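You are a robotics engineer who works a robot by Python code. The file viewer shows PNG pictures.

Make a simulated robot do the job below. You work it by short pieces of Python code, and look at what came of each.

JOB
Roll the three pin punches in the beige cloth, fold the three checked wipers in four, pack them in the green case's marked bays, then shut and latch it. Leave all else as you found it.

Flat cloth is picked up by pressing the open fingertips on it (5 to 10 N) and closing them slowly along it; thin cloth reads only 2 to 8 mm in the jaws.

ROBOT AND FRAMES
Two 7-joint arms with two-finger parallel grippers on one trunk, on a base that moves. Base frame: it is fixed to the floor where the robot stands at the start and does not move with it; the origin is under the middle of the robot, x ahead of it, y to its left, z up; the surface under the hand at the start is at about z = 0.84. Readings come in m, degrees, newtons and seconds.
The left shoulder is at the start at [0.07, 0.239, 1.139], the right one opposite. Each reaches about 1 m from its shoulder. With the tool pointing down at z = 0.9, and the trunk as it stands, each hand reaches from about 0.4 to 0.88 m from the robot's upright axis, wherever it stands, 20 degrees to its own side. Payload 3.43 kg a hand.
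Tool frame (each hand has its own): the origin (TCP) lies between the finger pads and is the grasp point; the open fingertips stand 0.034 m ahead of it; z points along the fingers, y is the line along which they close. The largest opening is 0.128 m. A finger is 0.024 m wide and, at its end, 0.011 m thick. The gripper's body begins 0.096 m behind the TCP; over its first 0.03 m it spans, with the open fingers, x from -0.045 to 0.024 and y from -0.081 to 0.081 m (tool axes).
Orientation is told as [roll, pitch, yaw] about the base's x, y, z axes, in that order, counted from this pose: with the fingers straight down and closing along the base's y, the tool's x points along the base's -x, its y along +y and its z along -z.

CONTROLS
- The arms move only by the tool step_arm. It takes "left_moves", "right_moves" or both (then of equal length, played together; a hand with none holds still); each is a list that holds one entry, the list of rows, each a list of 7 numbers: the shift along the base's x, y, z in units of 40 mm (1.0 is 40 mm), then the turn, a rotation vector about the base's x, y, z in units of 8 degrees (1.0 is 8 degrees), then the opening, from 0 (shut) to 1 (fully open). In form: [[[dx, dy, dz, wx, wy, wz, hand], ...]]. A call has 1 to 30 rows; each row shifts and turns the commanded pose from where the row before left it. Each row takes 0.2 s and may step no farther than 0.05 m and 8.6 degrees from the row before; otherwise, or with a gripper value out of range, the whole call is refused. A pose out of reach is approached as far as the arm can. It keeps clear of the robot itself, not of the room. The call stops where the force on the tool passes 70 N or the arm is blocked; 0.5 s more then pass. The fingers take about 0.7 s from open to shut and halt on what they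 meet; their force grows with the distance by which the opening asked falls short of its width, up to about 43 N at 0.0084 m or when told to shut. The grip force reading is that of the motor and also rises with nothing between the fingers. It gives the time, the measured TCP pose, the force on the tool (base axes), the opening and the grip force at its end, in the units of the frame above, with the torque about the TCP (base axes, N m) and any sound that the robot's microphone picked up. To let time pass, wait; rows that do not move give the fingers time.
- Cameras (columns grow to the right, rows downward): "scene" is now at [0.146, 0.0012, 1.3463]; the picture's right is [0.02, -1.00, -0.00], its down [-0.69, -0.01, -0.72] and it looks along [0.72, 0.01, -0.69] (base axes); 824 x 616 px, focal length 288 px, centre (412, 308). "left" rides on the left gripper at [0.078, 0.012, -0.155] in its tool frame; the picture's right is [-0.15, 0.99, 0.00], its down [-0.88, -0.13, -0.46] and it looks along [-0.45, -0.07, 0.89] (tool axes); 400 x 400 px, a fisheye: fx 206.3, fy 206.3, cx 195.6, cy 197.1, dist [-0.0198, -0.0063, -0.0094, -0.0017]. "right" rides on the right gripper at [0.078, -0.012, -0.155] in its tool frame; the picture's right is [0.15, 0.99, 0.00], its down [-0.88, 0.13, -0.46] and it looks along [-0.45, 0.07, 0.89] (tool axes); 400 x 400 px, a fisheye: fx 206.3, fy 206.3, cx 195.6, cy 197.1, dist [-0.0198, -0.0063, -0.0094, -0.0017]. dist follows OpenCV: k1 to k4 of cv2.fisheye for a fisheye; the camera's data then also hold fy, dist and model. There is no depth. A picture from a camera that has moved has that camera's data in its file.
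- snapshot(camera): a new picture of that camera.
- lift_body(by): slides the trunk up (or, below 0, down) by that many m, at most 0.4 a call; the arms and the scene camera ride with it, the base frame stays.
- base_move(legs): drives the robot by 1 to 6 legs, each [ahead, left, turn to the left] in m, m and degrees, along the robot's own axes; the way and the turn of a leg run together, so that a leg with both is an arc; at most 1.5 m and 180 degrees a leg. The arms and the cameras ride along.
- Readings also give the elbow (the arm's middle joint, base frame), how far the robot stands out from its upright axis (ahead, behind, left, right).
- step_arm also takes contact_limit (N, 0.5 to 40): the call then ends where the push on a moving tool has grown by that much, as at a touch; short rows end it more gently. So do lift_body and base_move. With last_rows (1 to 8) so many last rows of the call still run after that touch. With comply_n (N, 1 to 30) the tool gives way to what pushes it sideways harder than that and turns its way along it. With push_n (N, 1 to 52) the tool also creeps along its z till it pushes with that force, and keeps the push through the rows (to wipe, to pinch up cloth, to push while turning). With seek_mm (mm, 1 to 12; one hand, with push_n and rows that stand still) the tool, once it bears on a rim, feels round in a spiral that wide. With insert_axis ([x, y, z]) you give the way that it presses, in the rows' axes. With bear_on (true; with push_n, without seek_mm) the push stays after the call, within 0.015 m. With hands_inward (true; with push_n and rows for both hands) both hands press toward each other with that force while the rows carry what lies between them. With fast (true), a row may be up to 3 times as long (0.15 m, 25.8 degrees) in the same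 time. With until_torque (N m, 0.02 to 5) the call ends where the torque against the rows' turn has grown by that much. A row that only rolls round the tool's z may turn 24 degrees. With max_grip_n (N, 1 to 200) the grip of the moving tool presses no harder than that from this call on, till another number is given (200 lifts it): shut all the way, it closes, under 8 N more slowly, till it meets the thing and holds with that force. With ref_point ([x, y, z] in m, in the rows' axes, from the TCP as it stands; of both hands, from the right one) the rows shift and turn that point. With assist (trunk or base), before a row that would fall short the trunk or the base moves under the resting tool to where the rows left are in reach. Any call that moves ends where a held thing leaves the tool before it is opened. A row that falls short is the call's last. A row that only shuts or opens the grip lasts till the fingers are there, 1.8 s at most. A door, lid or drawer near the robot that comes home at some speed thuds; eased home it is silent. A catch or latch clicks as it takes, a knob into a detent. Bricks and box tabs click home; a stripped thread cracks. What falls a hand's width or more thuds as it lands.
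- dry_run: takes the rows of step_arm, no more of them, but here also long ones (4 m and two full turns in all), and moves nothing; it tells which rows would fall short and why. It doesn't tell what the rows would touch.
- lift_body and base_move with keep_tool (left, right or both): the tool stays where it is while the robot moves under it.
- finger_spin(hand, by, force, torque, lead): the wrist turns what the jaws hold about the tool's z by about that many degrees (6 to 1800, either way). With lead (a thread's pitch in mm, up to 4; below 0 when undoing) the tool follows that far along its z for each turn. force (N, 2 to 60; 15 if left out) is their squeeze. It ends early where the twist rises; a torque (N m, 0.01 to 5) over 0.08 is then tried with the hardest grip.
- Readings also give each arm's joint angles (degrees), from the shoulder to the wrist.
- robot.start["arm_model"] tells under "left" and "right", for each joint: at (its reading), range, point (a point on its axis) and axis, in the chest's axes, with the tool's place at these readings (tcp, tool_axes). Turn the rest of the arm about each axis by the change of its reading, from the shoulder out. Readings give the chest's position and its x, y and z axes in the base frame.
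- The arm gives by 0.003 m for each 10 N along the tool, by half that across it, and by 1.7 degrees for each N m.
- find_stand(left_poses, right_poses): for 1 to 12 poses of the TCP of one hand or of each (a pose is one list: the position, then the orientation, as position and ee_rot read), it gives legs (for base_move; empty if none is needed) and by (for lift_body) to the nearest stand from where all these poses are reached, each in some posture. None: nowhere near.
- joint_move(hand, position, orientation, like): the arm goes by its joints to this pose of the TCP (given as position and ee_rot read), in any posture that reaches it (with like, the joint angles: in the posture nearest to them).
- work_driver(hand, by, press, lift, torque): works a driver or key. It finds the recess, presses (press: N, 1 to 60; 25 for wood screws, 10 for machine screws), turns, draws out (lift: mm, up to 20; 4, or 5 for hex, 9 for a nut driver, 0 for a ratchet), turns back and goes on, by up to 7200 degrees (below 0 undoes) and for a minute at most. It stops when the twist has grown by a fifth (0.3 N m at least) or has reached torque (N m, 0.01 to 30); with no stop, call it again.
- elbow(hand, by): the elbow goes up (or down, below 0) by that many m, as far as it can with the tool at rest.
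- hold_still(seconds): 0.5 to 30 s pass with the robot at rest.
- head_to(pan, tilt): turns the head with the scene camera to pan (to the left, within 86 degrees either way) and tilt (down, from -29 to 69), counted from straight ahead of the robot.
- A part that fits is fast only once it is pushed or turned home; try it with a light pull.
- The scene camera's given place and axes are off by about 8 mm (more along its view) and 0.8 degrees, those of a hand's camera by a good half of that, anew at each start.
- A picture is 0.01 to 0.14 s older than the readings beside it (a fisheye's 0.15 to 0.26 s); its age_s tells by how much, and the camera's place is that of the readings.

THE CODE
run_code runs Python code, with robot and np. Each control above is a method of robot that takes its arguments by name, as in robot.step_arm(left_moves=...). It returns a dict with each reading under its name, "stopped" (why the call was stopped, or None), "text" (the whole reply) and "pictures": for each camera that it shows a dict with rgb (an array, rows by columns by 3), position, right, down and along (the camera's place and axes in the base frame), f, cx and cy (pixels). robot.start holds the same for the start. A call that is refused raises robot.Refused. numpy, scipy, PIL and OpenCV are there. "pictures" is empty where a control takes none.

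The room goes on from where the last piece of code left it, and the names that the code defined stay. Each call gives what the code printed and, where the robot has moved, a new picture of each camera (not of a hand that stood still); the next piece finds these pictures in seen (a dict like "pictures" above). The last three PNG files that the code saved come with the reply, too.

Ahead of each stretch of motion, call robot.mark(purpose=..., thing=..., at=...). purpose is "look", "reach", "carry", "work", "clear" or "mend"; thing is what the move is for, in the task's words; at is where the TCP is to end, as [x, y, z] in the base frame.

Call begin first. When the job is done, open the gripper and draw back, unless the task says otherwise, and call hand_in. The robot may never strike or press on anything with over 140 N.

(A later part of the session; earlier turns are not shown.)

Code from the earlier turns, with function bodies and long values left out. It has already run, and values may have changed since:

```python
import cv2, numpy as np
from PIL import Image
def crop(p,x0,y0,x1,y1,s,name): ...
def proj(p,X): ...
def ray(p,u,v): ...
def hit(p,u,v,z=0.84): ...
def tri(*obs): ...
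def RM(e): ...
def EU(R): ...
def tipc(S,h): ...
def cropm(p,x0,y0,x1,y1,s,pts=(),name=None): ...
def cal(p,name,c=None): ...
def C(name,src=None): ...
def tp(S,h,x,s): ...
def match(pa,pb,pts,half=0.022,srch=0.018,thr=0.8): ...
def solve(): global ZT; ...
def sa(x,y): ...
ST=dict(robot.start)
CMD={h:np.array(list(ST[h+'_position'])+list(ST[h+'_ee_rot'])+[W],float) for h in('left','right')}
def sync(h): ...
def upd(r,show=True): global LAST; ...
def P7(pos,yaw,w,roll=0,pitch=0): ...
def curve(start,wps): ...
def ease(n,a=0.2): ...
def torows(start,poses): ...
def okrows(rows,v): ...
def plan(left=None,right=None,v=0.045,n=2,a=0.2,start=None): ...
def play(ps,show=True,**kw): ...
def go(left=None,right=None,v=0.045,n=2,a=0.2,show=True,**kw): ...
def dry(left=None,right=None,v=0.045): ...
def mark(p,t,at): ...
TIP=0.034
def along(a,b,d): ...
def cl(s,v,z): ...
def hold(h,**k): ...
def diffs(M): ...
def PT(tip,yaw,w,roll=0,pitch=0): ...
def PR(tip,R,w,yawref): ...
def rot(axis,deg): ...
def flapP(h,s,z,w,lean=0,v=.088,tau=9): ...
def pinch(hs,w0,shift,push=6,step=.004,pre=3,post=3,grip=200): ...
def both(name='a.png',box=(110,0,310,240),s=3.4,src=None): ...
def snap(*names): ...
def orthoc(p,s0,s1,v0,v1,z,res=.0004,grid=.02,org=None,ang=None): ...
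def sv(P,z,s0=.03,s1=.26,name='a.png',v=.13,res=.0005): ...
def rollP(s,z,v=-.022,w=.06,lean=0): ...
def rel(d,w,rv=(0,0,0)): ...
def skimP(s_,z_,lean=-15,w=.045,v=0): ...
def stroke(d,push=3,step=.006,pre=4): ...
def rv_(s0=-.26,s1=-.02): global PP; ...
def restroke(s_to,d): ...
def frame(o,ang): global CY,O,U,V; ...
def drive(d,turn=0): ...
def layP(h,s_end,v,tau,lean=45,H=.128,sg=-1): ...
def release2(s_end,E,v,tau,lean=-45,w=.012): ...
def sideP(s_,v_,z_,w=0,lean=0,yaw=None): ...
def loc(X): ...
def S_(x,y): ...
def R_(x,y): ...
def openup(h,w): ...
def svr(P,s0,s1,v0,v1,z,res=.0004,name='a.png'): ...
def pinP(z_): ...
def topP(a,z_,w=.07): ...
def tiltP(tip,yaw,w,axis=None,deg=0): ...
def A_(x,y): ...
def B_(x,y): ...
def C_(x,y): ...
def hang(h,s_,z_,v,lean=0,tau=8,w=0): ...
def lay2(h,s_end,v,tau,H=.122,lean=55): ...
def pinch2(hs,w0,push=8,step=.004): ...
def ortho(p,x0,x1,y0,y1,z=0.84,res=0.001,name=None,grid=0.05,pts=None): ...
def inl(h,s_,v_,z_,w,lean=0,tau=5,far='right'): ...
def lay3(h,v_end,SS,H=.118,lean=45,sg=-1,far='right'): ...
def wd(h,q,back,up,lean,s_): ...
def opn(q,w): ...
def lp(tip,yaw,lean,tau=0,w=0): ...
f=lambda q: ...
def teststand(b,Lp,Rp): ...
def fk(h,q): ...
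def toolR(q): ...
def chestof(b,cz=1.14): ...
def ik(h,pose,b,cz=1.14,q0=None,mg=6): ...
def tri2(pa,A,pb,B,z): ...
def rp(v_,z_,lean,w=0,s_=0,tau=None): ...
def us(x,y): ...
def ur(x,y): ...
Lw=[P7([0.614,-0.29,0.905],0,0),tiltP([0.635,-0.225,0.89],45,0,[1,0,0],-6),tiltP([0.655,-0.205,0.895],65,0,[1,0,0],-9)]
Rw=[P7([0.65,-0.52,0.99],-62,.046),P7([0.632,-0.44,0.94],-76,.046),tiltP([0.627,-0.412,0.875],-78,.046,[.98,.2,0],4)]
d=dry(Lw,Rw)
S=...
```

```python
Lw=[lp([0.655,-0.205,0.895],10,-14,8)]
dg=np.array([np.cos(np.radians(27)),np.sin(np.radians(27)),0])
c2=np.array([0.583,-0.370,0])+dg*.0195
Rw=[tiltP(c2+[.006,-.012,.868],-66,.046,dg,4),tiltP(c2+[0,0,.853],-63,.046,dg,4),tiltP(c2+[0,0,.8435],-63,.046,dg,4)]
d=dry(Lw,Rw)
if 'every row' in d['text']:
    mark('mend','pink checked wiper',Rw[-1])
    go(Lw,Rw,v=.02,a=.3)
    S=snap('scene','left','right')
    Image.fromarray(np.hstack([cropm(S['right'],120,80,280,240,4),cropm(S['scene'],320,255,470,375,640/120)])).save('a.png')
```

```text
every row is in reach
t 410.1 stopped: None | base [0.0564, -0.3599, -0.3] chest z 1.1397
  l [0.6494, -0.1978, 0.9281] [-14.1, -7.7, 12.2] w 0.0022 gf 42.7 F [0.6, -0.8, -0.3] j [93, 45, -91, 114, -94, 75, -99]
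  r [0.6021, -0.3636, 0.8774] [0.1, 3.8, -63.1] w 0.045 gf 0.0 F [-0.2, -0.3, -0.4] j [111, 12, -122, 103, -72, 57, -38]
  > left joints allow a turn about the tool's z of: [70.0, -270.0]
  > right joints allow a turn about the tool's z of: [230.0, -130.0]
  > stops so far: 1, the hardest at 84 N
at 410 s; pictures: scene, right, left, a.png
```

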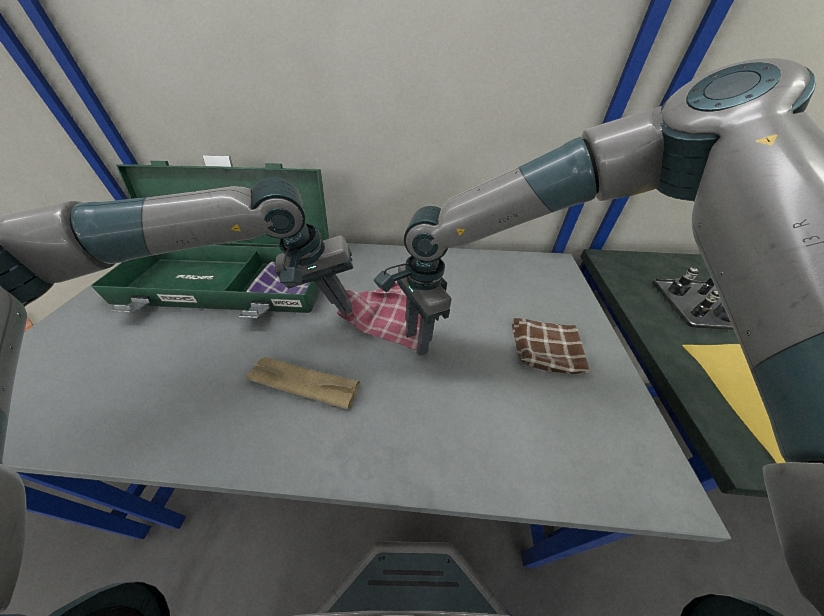

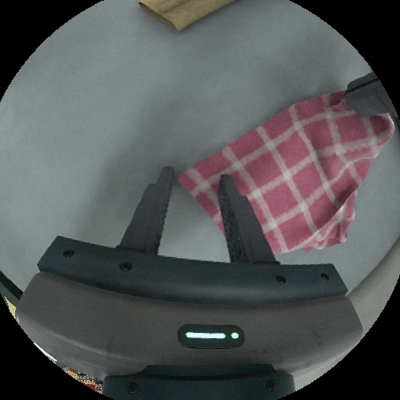

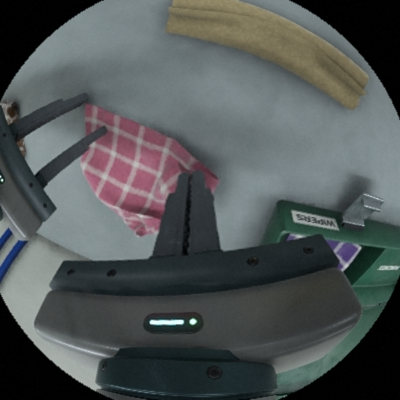

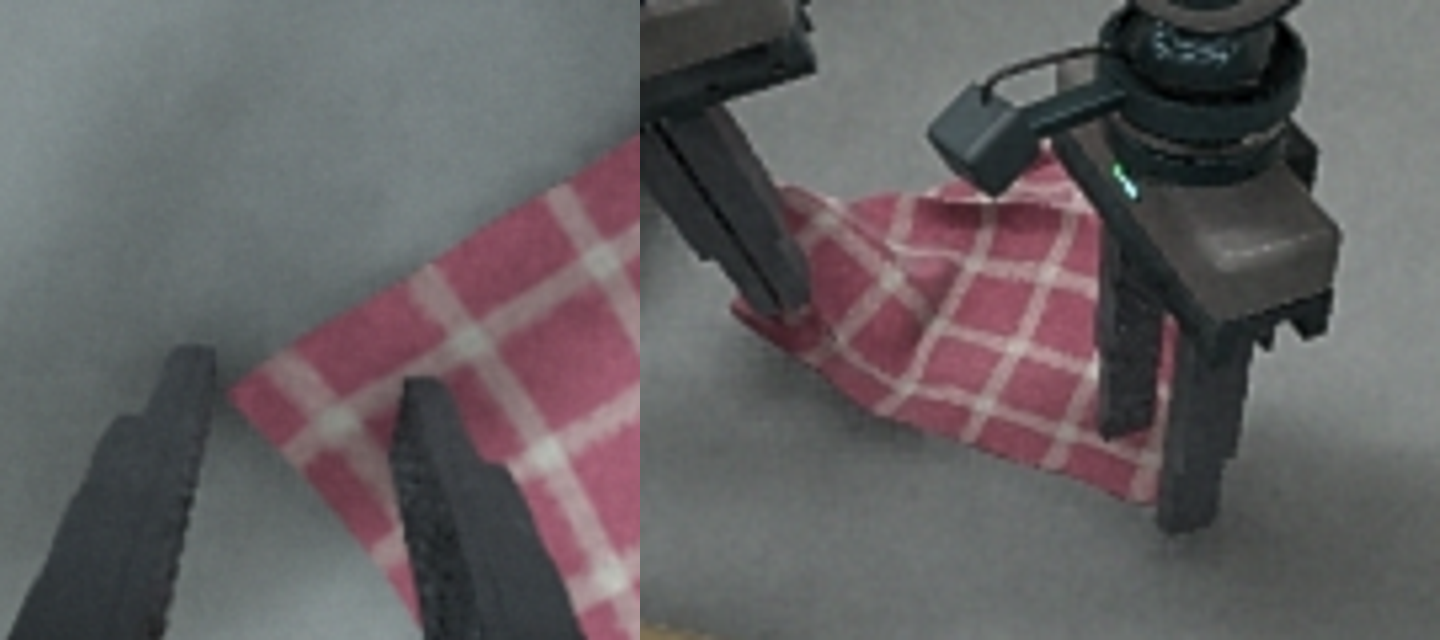

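```python
pinch2(['right'],.046,push=7,step=.005)
def pl(x,z,y=-.232,yaw=5,lean=-14,tau=10): return lp([x,y,z],yaw,lean,tau)
def pr(x,z,y=-.466,yaw=-75,out=12,back=8): return PR([x,y,z],rot([0,1,0],-back)@rot([1,0,0],out)@RM([0,0,yaw]),0,yaw)
Lw=[pl(.65,.92,-.21),pl(.625,1.0,-.225),pl(.585,1.09),pl(.56,1.135)]
Rw=[pr(.603,.885,-.385,-66,6,0),pr(.61,.99,-.445,-72,10,4),pr(.585,1.09,-.463),pr(.56,1.135)]
d=dry(Lw,Rw)
ps=plan(Lw,Rw,v=.03);tp=lambda q:q[:3]+RM(q[3:6])[:,2]*TIP
print(np.round([np.linalg.norm(tp(a)-tp(b)) for a,b in zip(ps['left'],ps['right'])],3))
if 'every row' in d['text'] and ST['right_grip_width']>.0009:
    mark('mend','pink checked wiper',Rw[-1])
    play(ps)
S=snap('scene','left','right')
both('a.png',(60,0,360,300),2.2,S);cropm(S['scene'],280,140,560,400,3.5,name='b.png');
```

```text
t 419.7 stopped: None | base [0.0564, -0.3599, -0.3] chest z 1.1397
  l [0.6493, -0.1979, 0.9282] [-14.1, -7.7, 12.2] w 0.0022 gf 42.5 F [0.6, -1.1, -0.7] j [93, 45, -91, 114, -94, 75, -99]
  r [0.6023, -0.3625, 0.876] [0.4, 3.7, -63.2] w 0.0029 gf 43.3 F [0.0, -0.8, 7.8] j [110, 12, -122, 103, -72, 57, -37]
  > right joints allow a turn about the tool's z of: [230.0, -130.0]
  > stops so far: 1, the hardest at 84 N
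every row is in reach
[0.175 0.179 0.185 0.193 0.202 0.211 0.219 0.223 0.226 0.229 0.231 0.233
 0.234 0.234]
t 423.0 stopped: None | base [0.0564, -0.3599, -0.3] chest z 1.1398
  l [0.5529, -0.2275, 1.1686] [-14.6, -9.6, 7.0] w 0.0022 gf 43.1 F [-0.4, -8.4, -1.7] j [115, 42, -78, 117, -69, 91, -93]
  r [0.5542, -0.4727, 1.1653] [10.9, 10.1, -72.9] w 0.0029 gf 43.1 F [-0.7, 7.1, -0.4] j [138, 36, -110, 114, -54, 71, -37]
  > left joints allow a turn about the tool's z of: [80.0, -300.0]
  > right joints allow a turn about the tool's z of: [240.0, -150.0]
  > stops so far: 1, the hardest at 84 N
  ! left off by [-0.0005 -0.0031  0.0011] 0.6
at 423 s; pictures: scene, right, left, a.png, b.png
```

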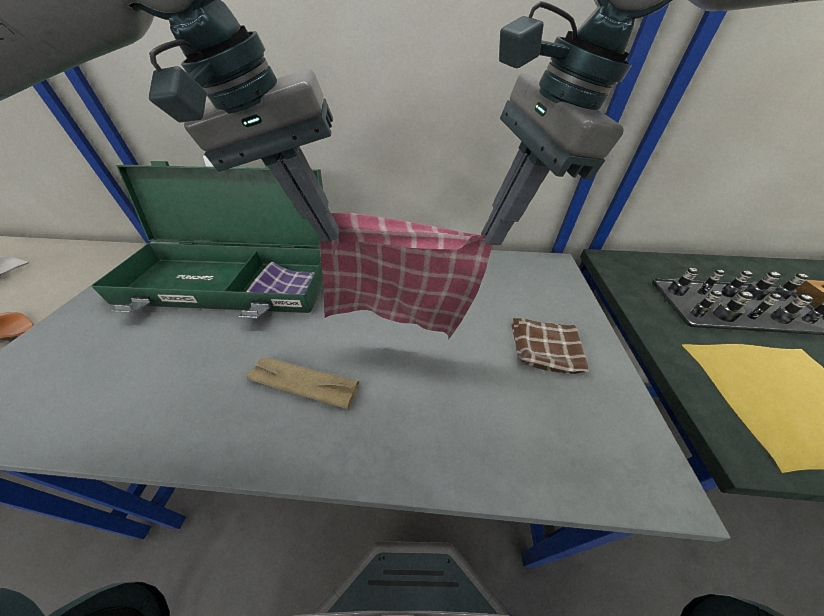

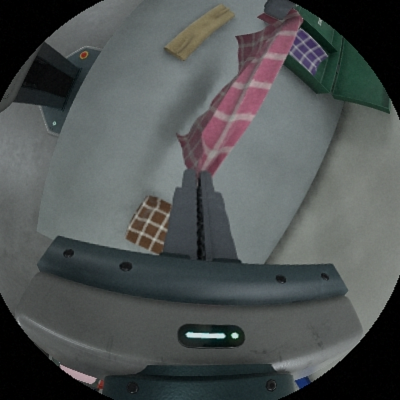

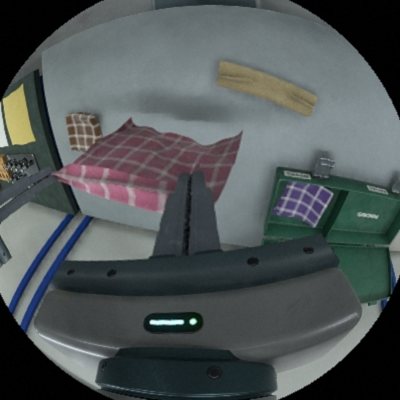

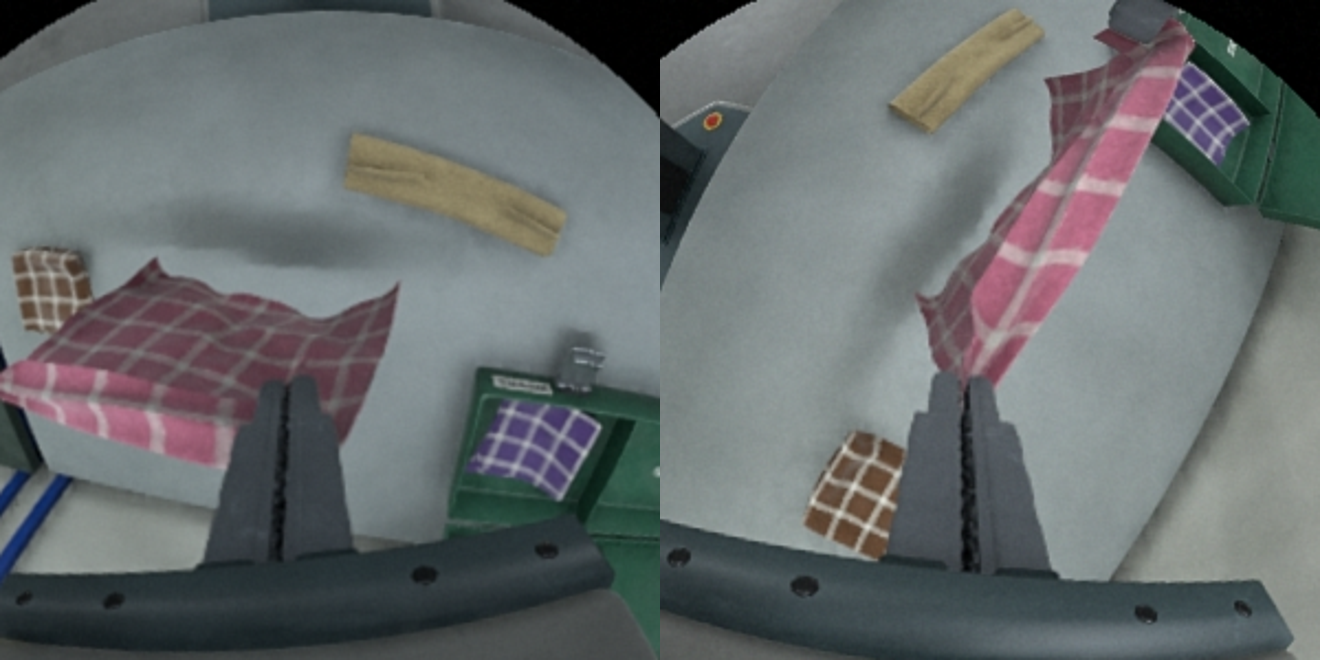

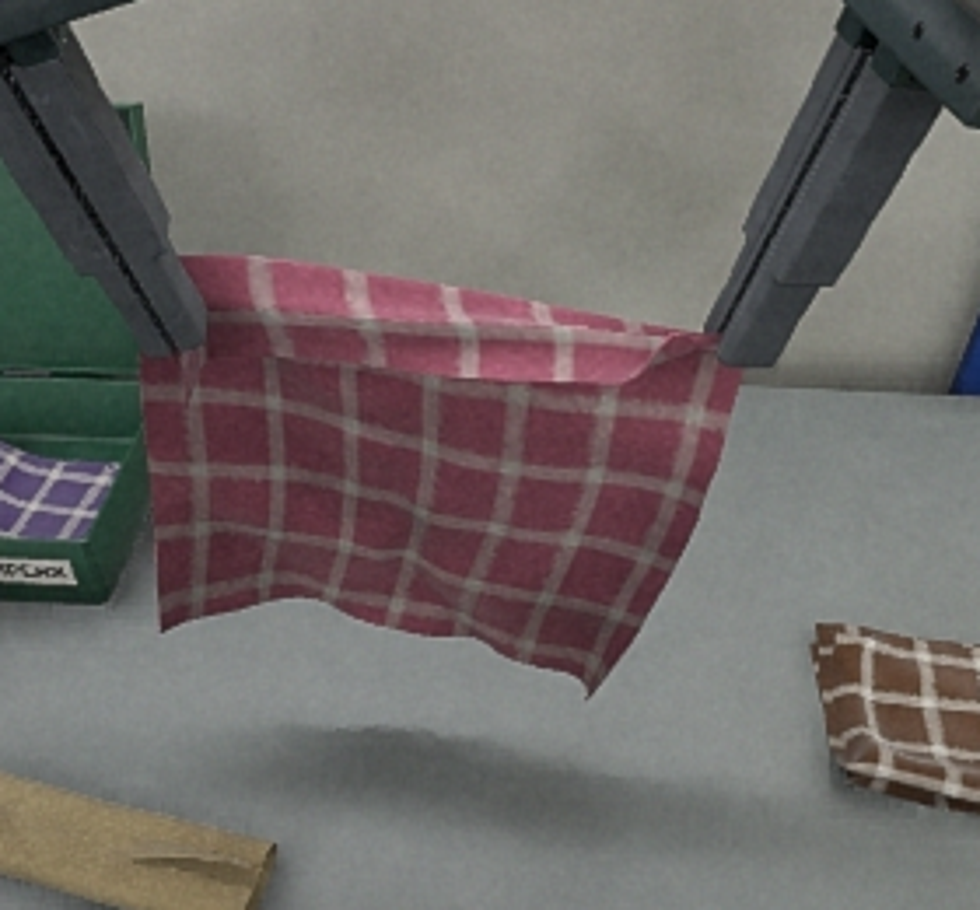

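```python
cs,cr,cl_=C('scene',S),C('right',S),C('left',S)
us=lambda x,y:(280+x/3.5-.5,140+y/3.5-.5);ul=lambda x,y:(60+x/2.2-.5,y/2.2-.5);ur=lambda x,y:(60+(x-660)/2.2-.5,y/2.2-.5)
print(tri((cs,*us(162,632)),(cl_,*ul(400,283)),(cr,*ur(1045,78))))
print(tri((cs,*us(590,698)),(cl_,*ul(157,257)),(cr,*ur(917,293))))
print(tri((cs,*us(310,598)),(cl_,*ul(322,317))))
print(tp(CMD['left']),tp(CMD['right']))
```

```text
(array([ 0.56116935, -0.19091706,  0.96042939]), [0.003745961021129863, 0.0008083584651209679, 0.004000331782146037])
(array([ 0.54619638, -0.42276263,  0.92273094]), [0.0008726491863820729, 0.0011900178977122652, 0.0015633214382555938])
(array([ 0.60707501, -0.26253555,  0.93558704]), [0.002453351908866615, 0.00245335190886648])
[ 0.56  -0.232  1.135] [ 0.56  -0.466  1.135]
at 423 s; pictures: none, as the robot has not moved
```

```python
pts=[(.56,.255),(.575,.222),(.625,.19),(.70,.15),(.775,.118)]
Lw=[pl(x,.84+h-.03*min(1,(i+1)/1.5),-.236,tau=10-i*2) for i,(x,h) in enumerate(pts)]
Rw=[pr(x,.84+h,-.463,back=8-i*1.5) for i,(x,h) in enumerate(pts)]
d=dry(Lw,Rw)
if 'every row' in d['text']:
    mark('mend','pink checked wiper',Rw[-1])
    go(Lw,Rw,v=.022)
S=snap('scene','left','right')
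both('a.png',(60,0,360,300),2.2,S);cropm(S['scene'],320,220,510,380,5,name='b.png');
Image.fromarray(np.hstack([ortho(C(n,S),0.54,0.84,-0.54,-0.17,z=.842,res=0.0007) for n in('scene','left','right')])).save('c.png')
```

```text
every row is in reach
t 429.9 stopped: None | base [0.0564, -0.3599, -0.3] chest z 1.1405
  l [0.7729, -0.2303, 0.9624] [-14.2, -1.8, 5.2] w 0.0022 gf 43.1 F [-0.2, -2.8, -1.2] j [93, 30, -87, 79, -82, 82, -126]
  r [0.7735, -0.4712, 0.9884] [4.9, 11.7, -73.8] w 0.0029 gf 43.3 F [-0.9, 3.1, -1.2] j [110, 23, -115, 75, -59, 70, -62]
  > left joints allow a turn about the tool's z of: [40.0, -320.0]
  > right joints allow a turn about the tool's z of: [250.0, -110.0]
  > stops so far: 1, the hardest at 84 N
  ! right off by [-0.0003 -0.0011 -0.0028] 0.9
at 430 s; pictures: scene, right, left, a.png, b.png, c.png
```

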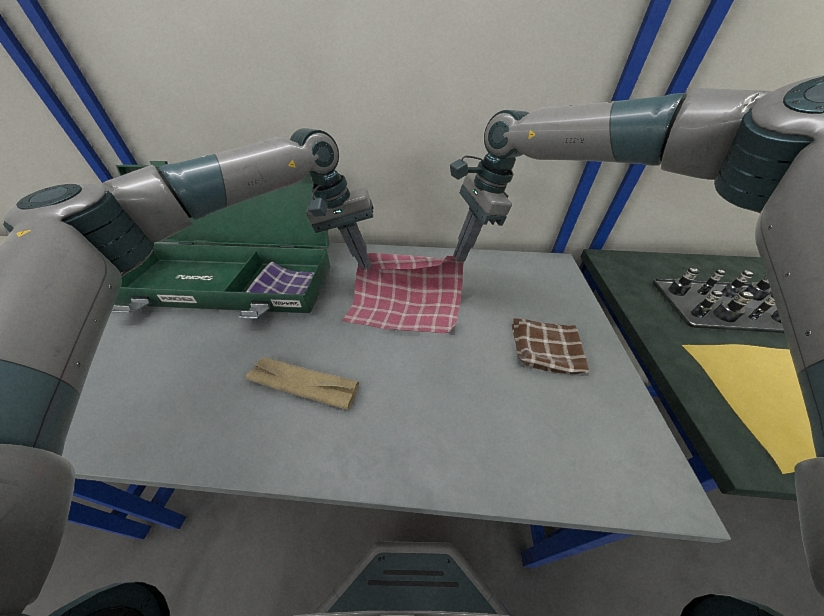

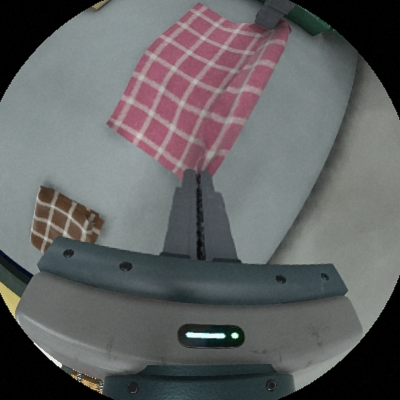

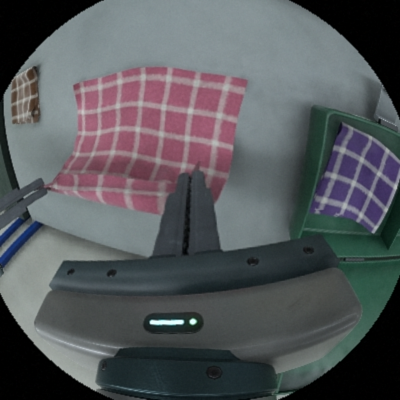

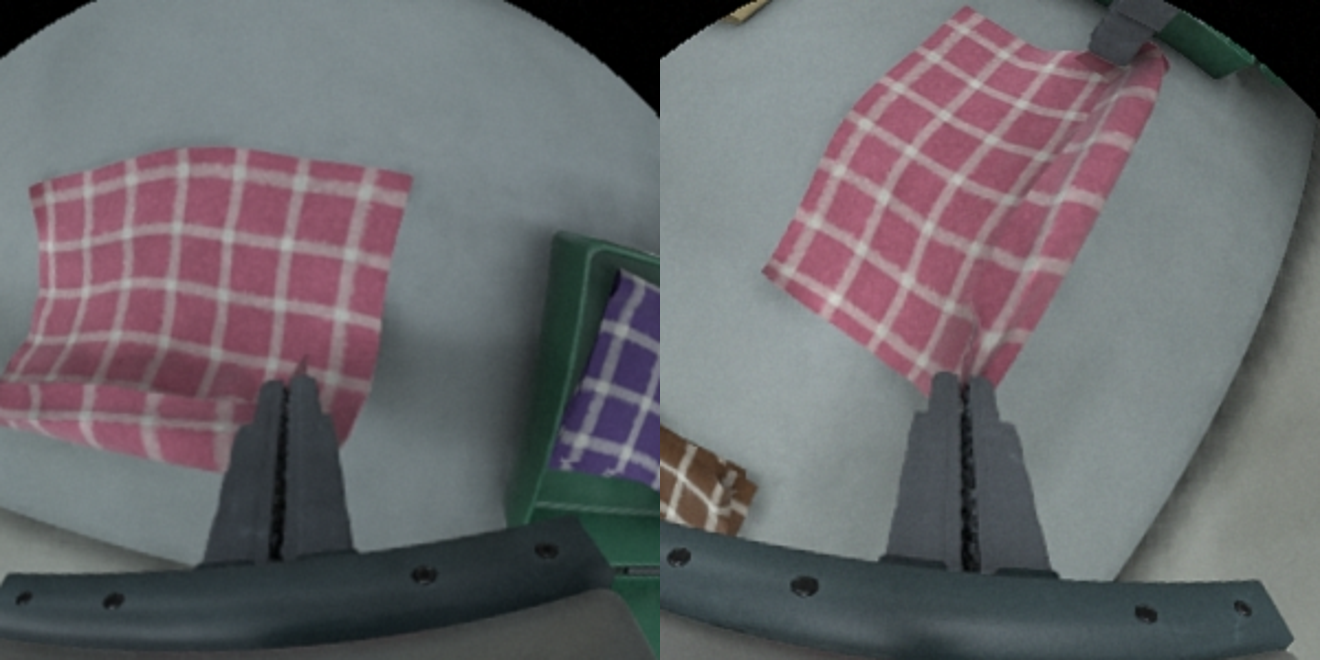

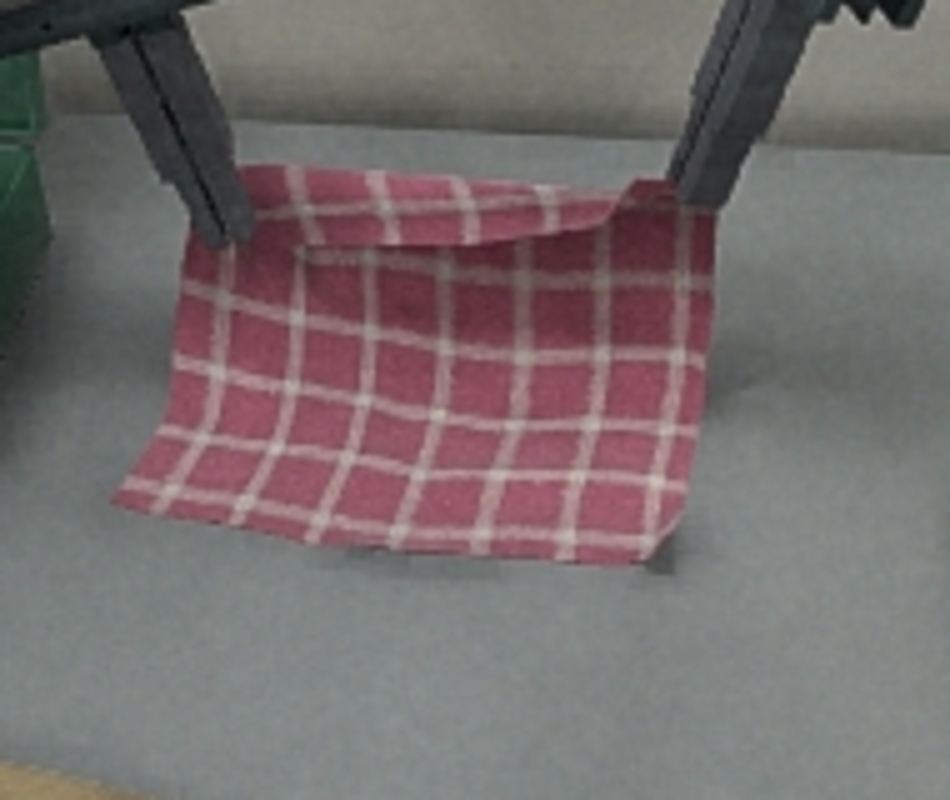

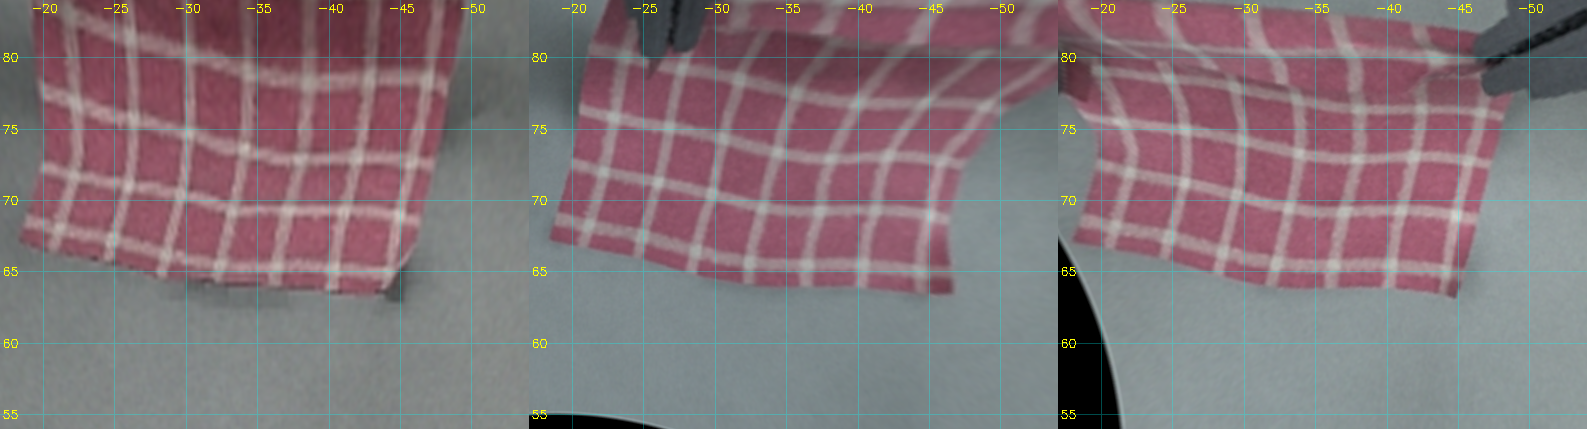

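```python
Lw=[pl(.778,.84+.072,-.231,0,-16,2),pl(.75,.84+.056,-.222,-5,-18,3),pl(.712,.84+.043,-.212,-10,-20,4),pl(.70,.84+.034,-.209,-12,-22,4)]
Rw=[pr(.76,.84+.092,-.457,-74,10,4),pr(.718,.84+.068,-.447,-73,8,10),pr(.668,.84+.048,-.436,-72,6,18),pr(.654,.84+.035,-.432,-72,5,22)]
d=dry(Lw,Rw)
ps=plan(Lw,Rw,v=.016);print(np.round([np.linalg.norm(tp(a)-tp(b)) for a,b in zip(ps['left'],ps['right'])],3))
if 'every row' in d['text']:
    mark('mend','pink checked wiper',Rw[-1])
    play(ps)
S=snap('scene','left','right')
both('a.png',(60,0,360,300),2.2,S);cropm(S['scene'],320,240,500,370,5.5,name='b.png');
Image.fromarray(np.hstack([ortho(C(n,S),0.58,0.86,-0.52,-0.15,z=.845,res=0.0007) for n in('scene','left','right')])).save('c.png')
```

```text
every row is in reach
[0.228 0.227 0.226 0.227 0.227 0.227 0.228 0.228 0.228 0.228 0.228 0.228
 0.228]
t 432.9 stopped: None | base [0.0564, -0.3599, -0.3] chest z 1.1406
  l [0.7006, -0.1976, 0.9055] [-22.1, -3.3, -10.6] w 0.0022 gf 42.8 F [0.9, -3.5, -0.8] j [86, 42, -85, 94, -79, 75, -141]
  r [0.641, -0.4352, 0.9038] [22.0, -1.8, -71.3] w 0.0025 gf 42.9 F [1.1, 2.7, 0.3] j [116, 22, -126, 119, -106, 53, -8]
  > left joints allow a turn about the tool's z of: [30.0, -340.0]
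  > right joints allow a turn about the tool's z of: [190.0, -170.0]
  > stops so far: 1, the hardest at 84 N
at 433 s; pictures: scene, right, left, a.png, b.png, c.png
```

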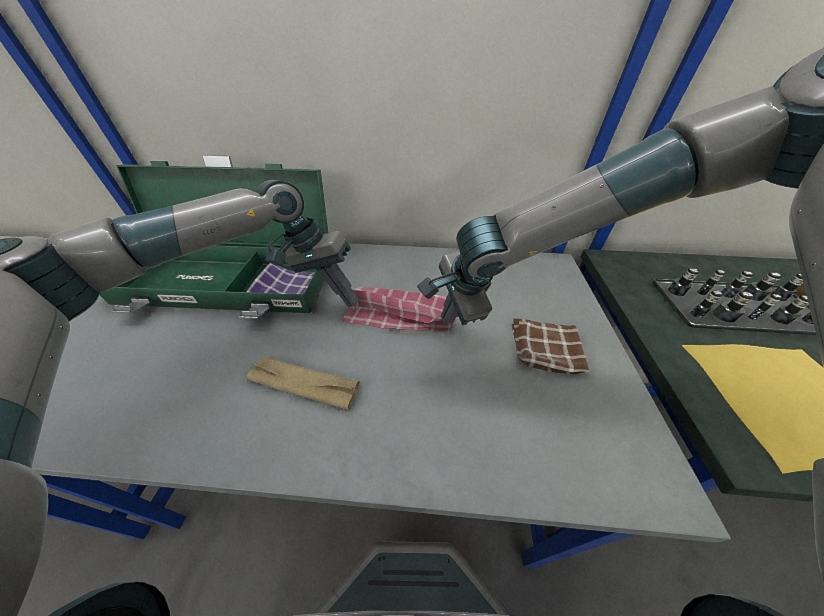

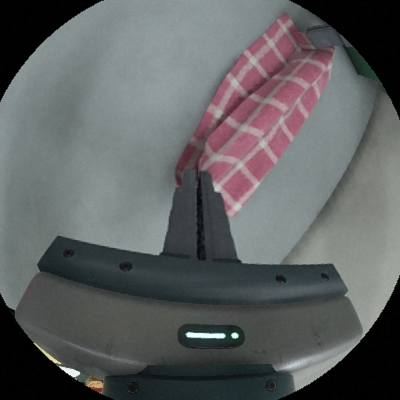

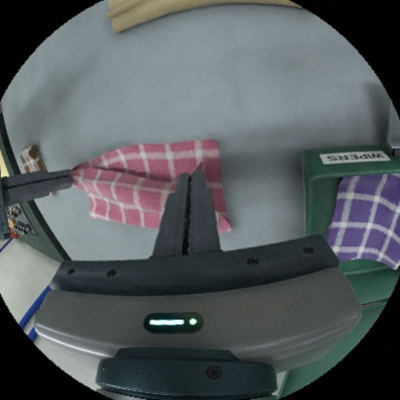

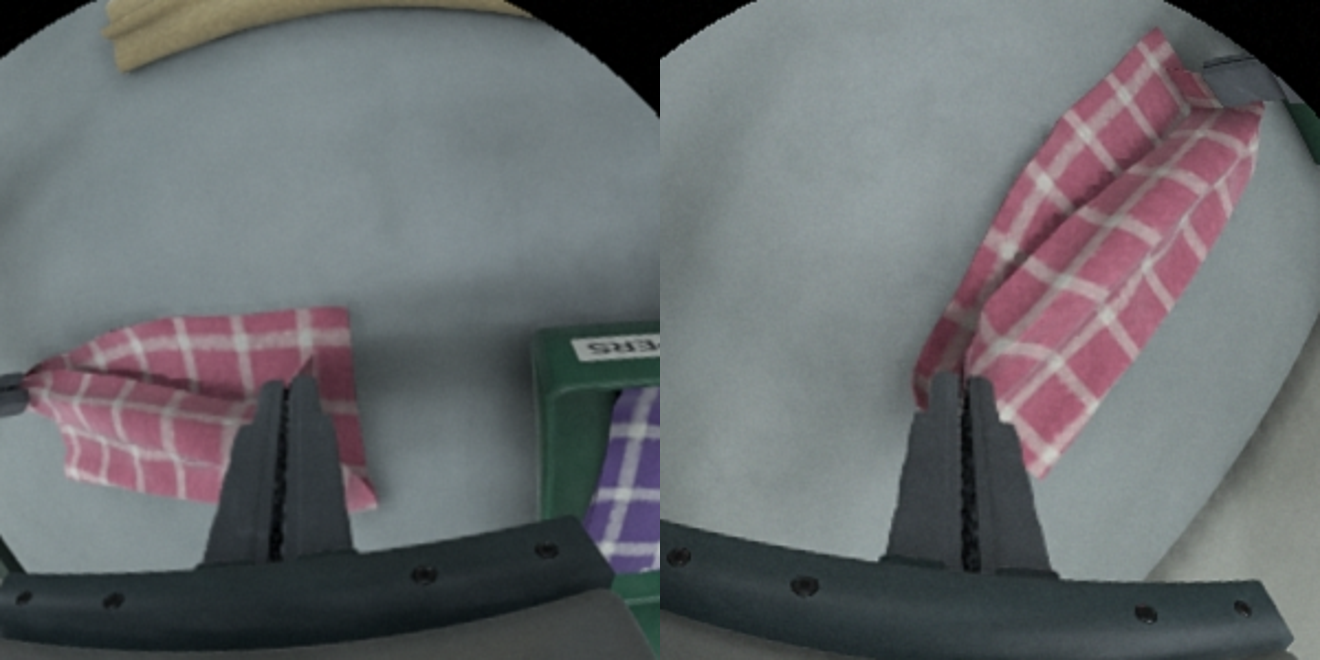

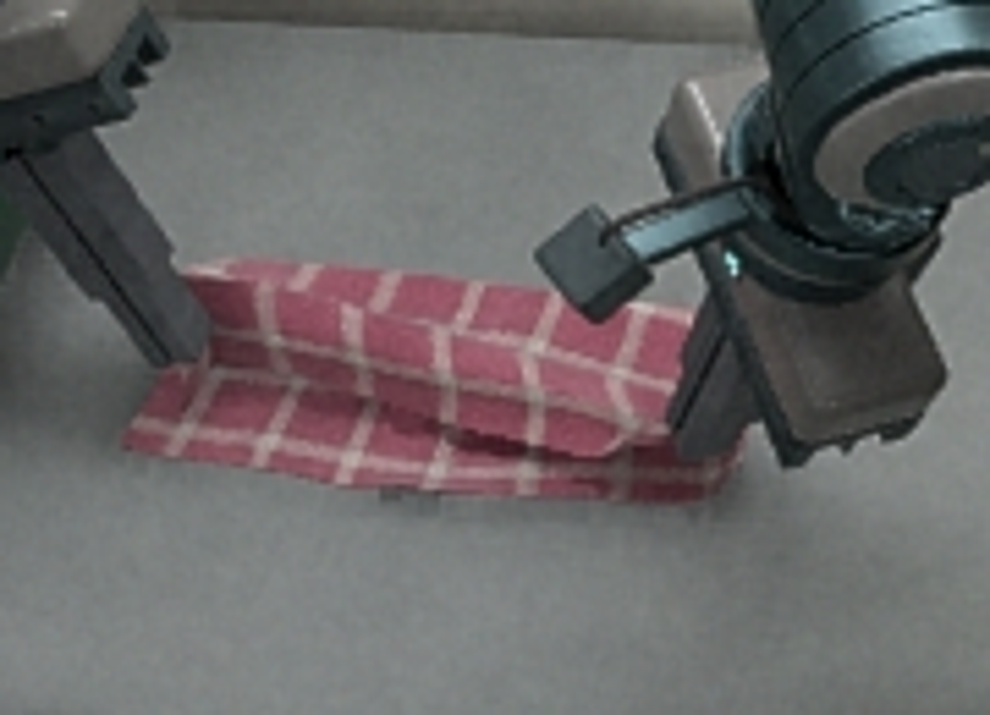

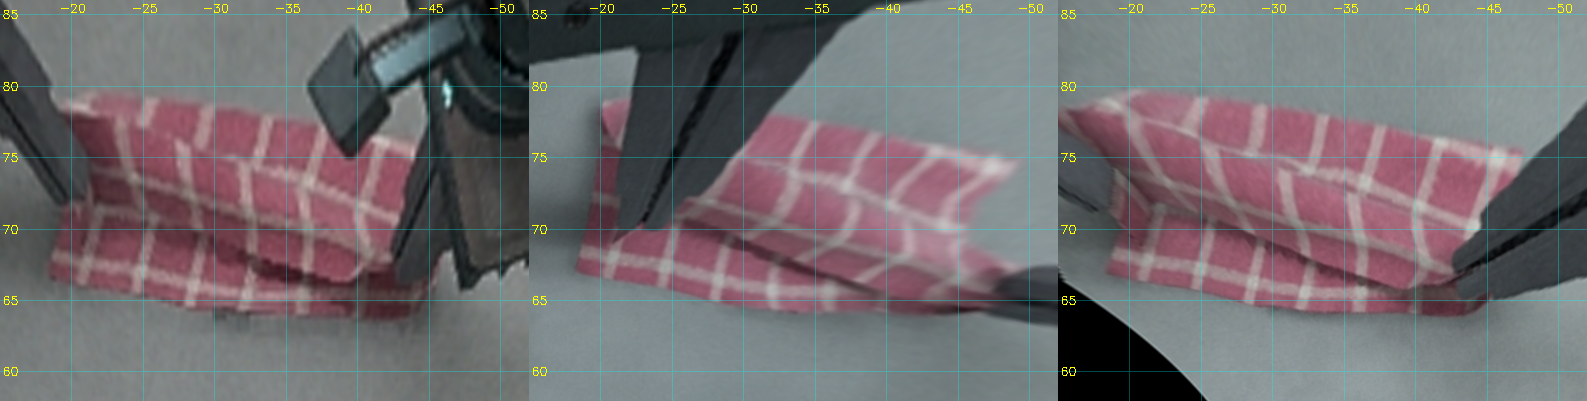

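```python
Lw=[pl(.69,.84+.03,-.208,-10,-23,-10),pl(.682,.84+.024,-.207,-10,-24,-21),pl(.683,.84+.014,-.208,-10,-24,-24)]
Rw=[pr(.652,.84+.03,-.432,-72,5,27),pr(.651,.84+.022,-.432,-72,5,32),pr(.654,.84+.0135,-.432,-72,5,35)]
def corners(q):
    R=RM(q[3:6]);return np.array([q[:3]+R@np.array([x,y,-.096]) for x in(-.045,.024) for y in(-.081,.081)])
print(np.round(corners(Lw[-1]),3));print(np.round(corners(Rw[-1]),3))
d=dry(Lw,Rw)
if 'every row' in d['text']:
    mark('mend','pink checked wiper',Rw[-1])
    go(Lw,Rw,v=.016,n=8)
S=snap('scene','left','right')
both('a.png',(60,0,360,300),2.2,S);cropm(S['scene'],320,240,500,370,5.5,name='b.png');
Image.fromarray(np.hstack([ortho(C(n,S),0.58,0.86,-0.52,-0.15,z=.845,res=0.0007) for n in('scene','left','right')])).save('c.png')
```

```text
[[ 0.77  -0.257  0.979]
 [ 0.796 -0.111  0.913]
 [ 0.71  -0.235  1.004]
 [ 0.735 -0.089  0.938]]
[[ 0.531 -0.511  0.919]
 [ 0.655 -0.461  1.01 ]
 [ 0.511 -0.446  0.911]
 [ 0.634 -0.396  1.003]]
every row is in reach
t 435.2 stopped: None | base [0.0564, -0.3599, -0.3] chest z 1.1396
  l [0.6992, -0.1995, 0.8832] [-26.1, 21.8, -20.3] w 0.0022 gf 43.2 F [0.8, 0.1, -1.1] j [84, 28, -87, 65, -64, 99, -156]
  r [0.6333, -0.4358, 0.878] [34.2, -6.2, -71.9] w 0.0025 gf 43.0 F [0.8, 0.7, -0.2] j [111, 22, -127, 127, -132, 62, 11]
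  > left joints allow a turn about the tool's z of: [10.0, -350.0]
  > right joints allow a turn about the tool's z of: [220.0, -200.0]
  > stops so far: 1, the hardest at 84 N
  ! right off by [-0.0013 -0.0008 -0.0032] 0.8
at 435 s; pictures: scene, right, left, a.png, b.png, c.png
```

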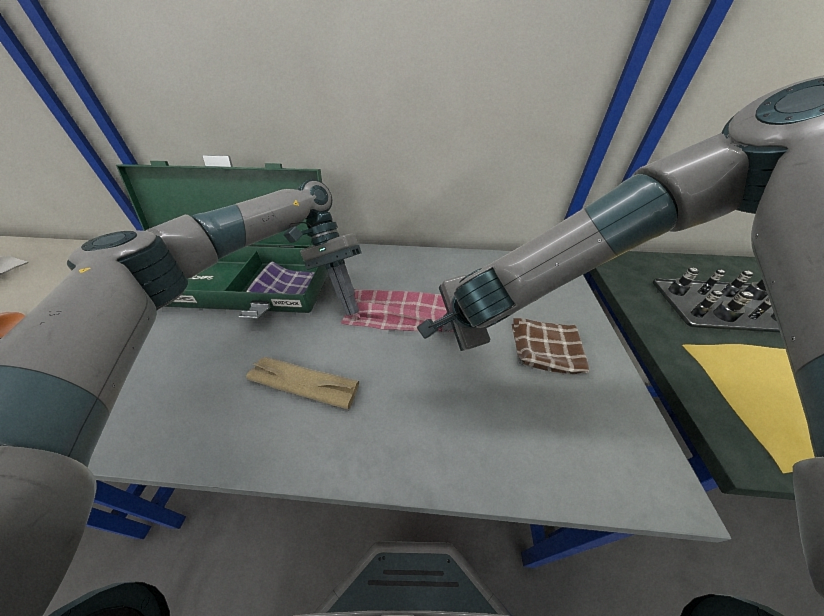

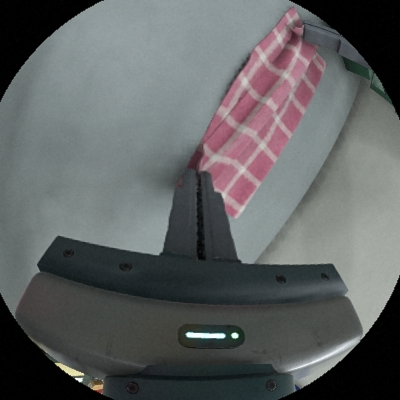

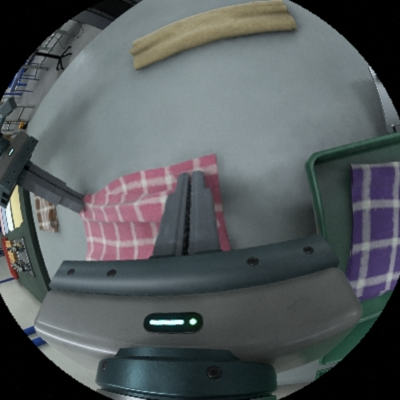

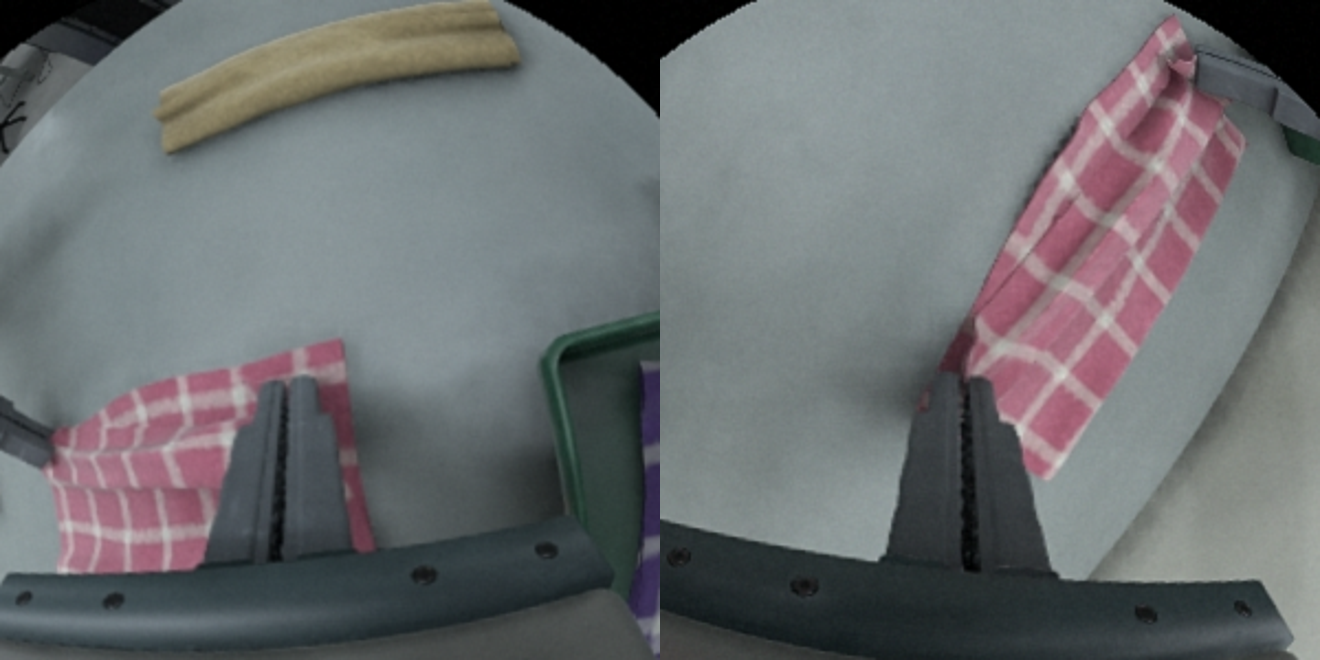

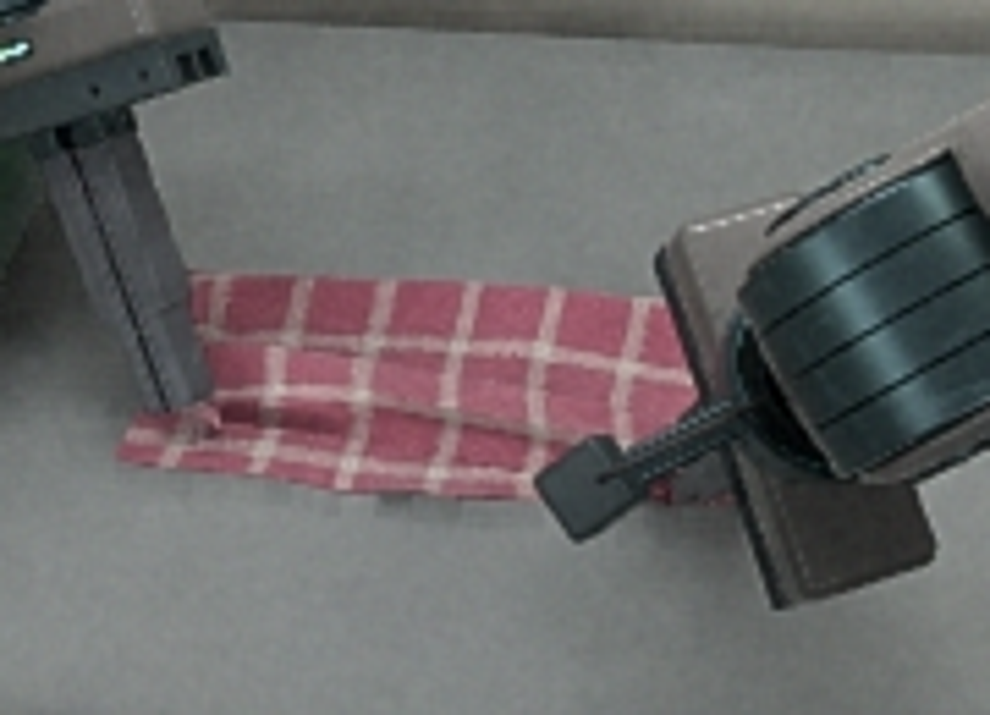

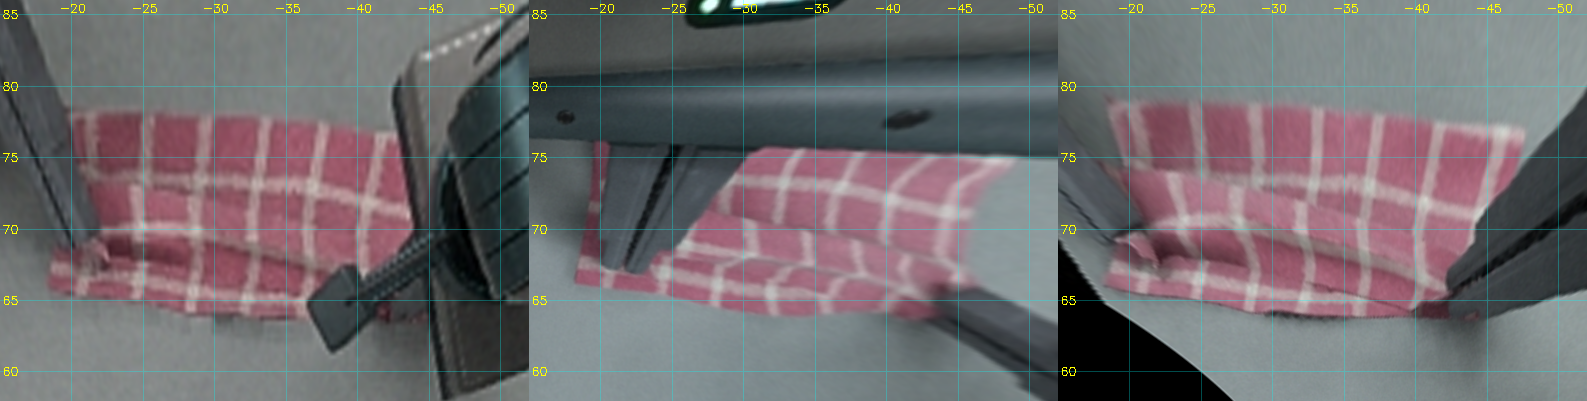

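```python
Lw=[pl(.675,.84+.024,-.205,-10,-24,-26),pl(.655,.84+.024,-.201,-10,-24,-28)]
Rw=[pr(.651,.84+.017,-.432,-72,5,35),pr(.646,.84+.017,-.431,-72,5,35)]
d=dry(Lw,Rw)
if 'every row' in d['text']:
    go(Lw,Rw,v=.012,n=5)
S=snap('scene','left','right')
cropm(S['right'],170,0,340,230,4.5,name='a.png');cropm(S['scene'],320,240,500,370,5.5,name='b.png');
Image.fromarray(np.hstack([ortho(C(n,S),0.58,0.86,-0.52,-0.15,z=.845,res=0.0007) for n in('scene','left','right')])).save('c.png')
```

```text
every row is in reach
t 437.4 stopped: None | base [0.0564, -0.3599, -0.3] chest z 1.1403
  l [0.6735, -0.1933, 0.8917] [-26.9, 25.3, -22.4] w 0.0022 gf 43.3 F [0.9, 0.1, -1.4] j [84, 30, -88, 69, -61, 101, -154]
  r [0.6259, -0.4349, 0.8808] [34.2, -6.2, -71.9] w 0.0025 gf 43.3 F [0.8, 0.7, -0.2] j [111, 22, -127, 129, -132, 63, 12]
  > left joints allow a turn about the tool's z of: [20.0, -350.0]
  > right joints allow a turn about the tool's z of: [220.0, -200.0]
  > stops so far: 1, the hardest at 84 N
  ! right off by [-0.0007 -0.0009 -0.0039] 0.8
at 437 s; pictures: scene, right, left, a.png, b.png, c.png
```

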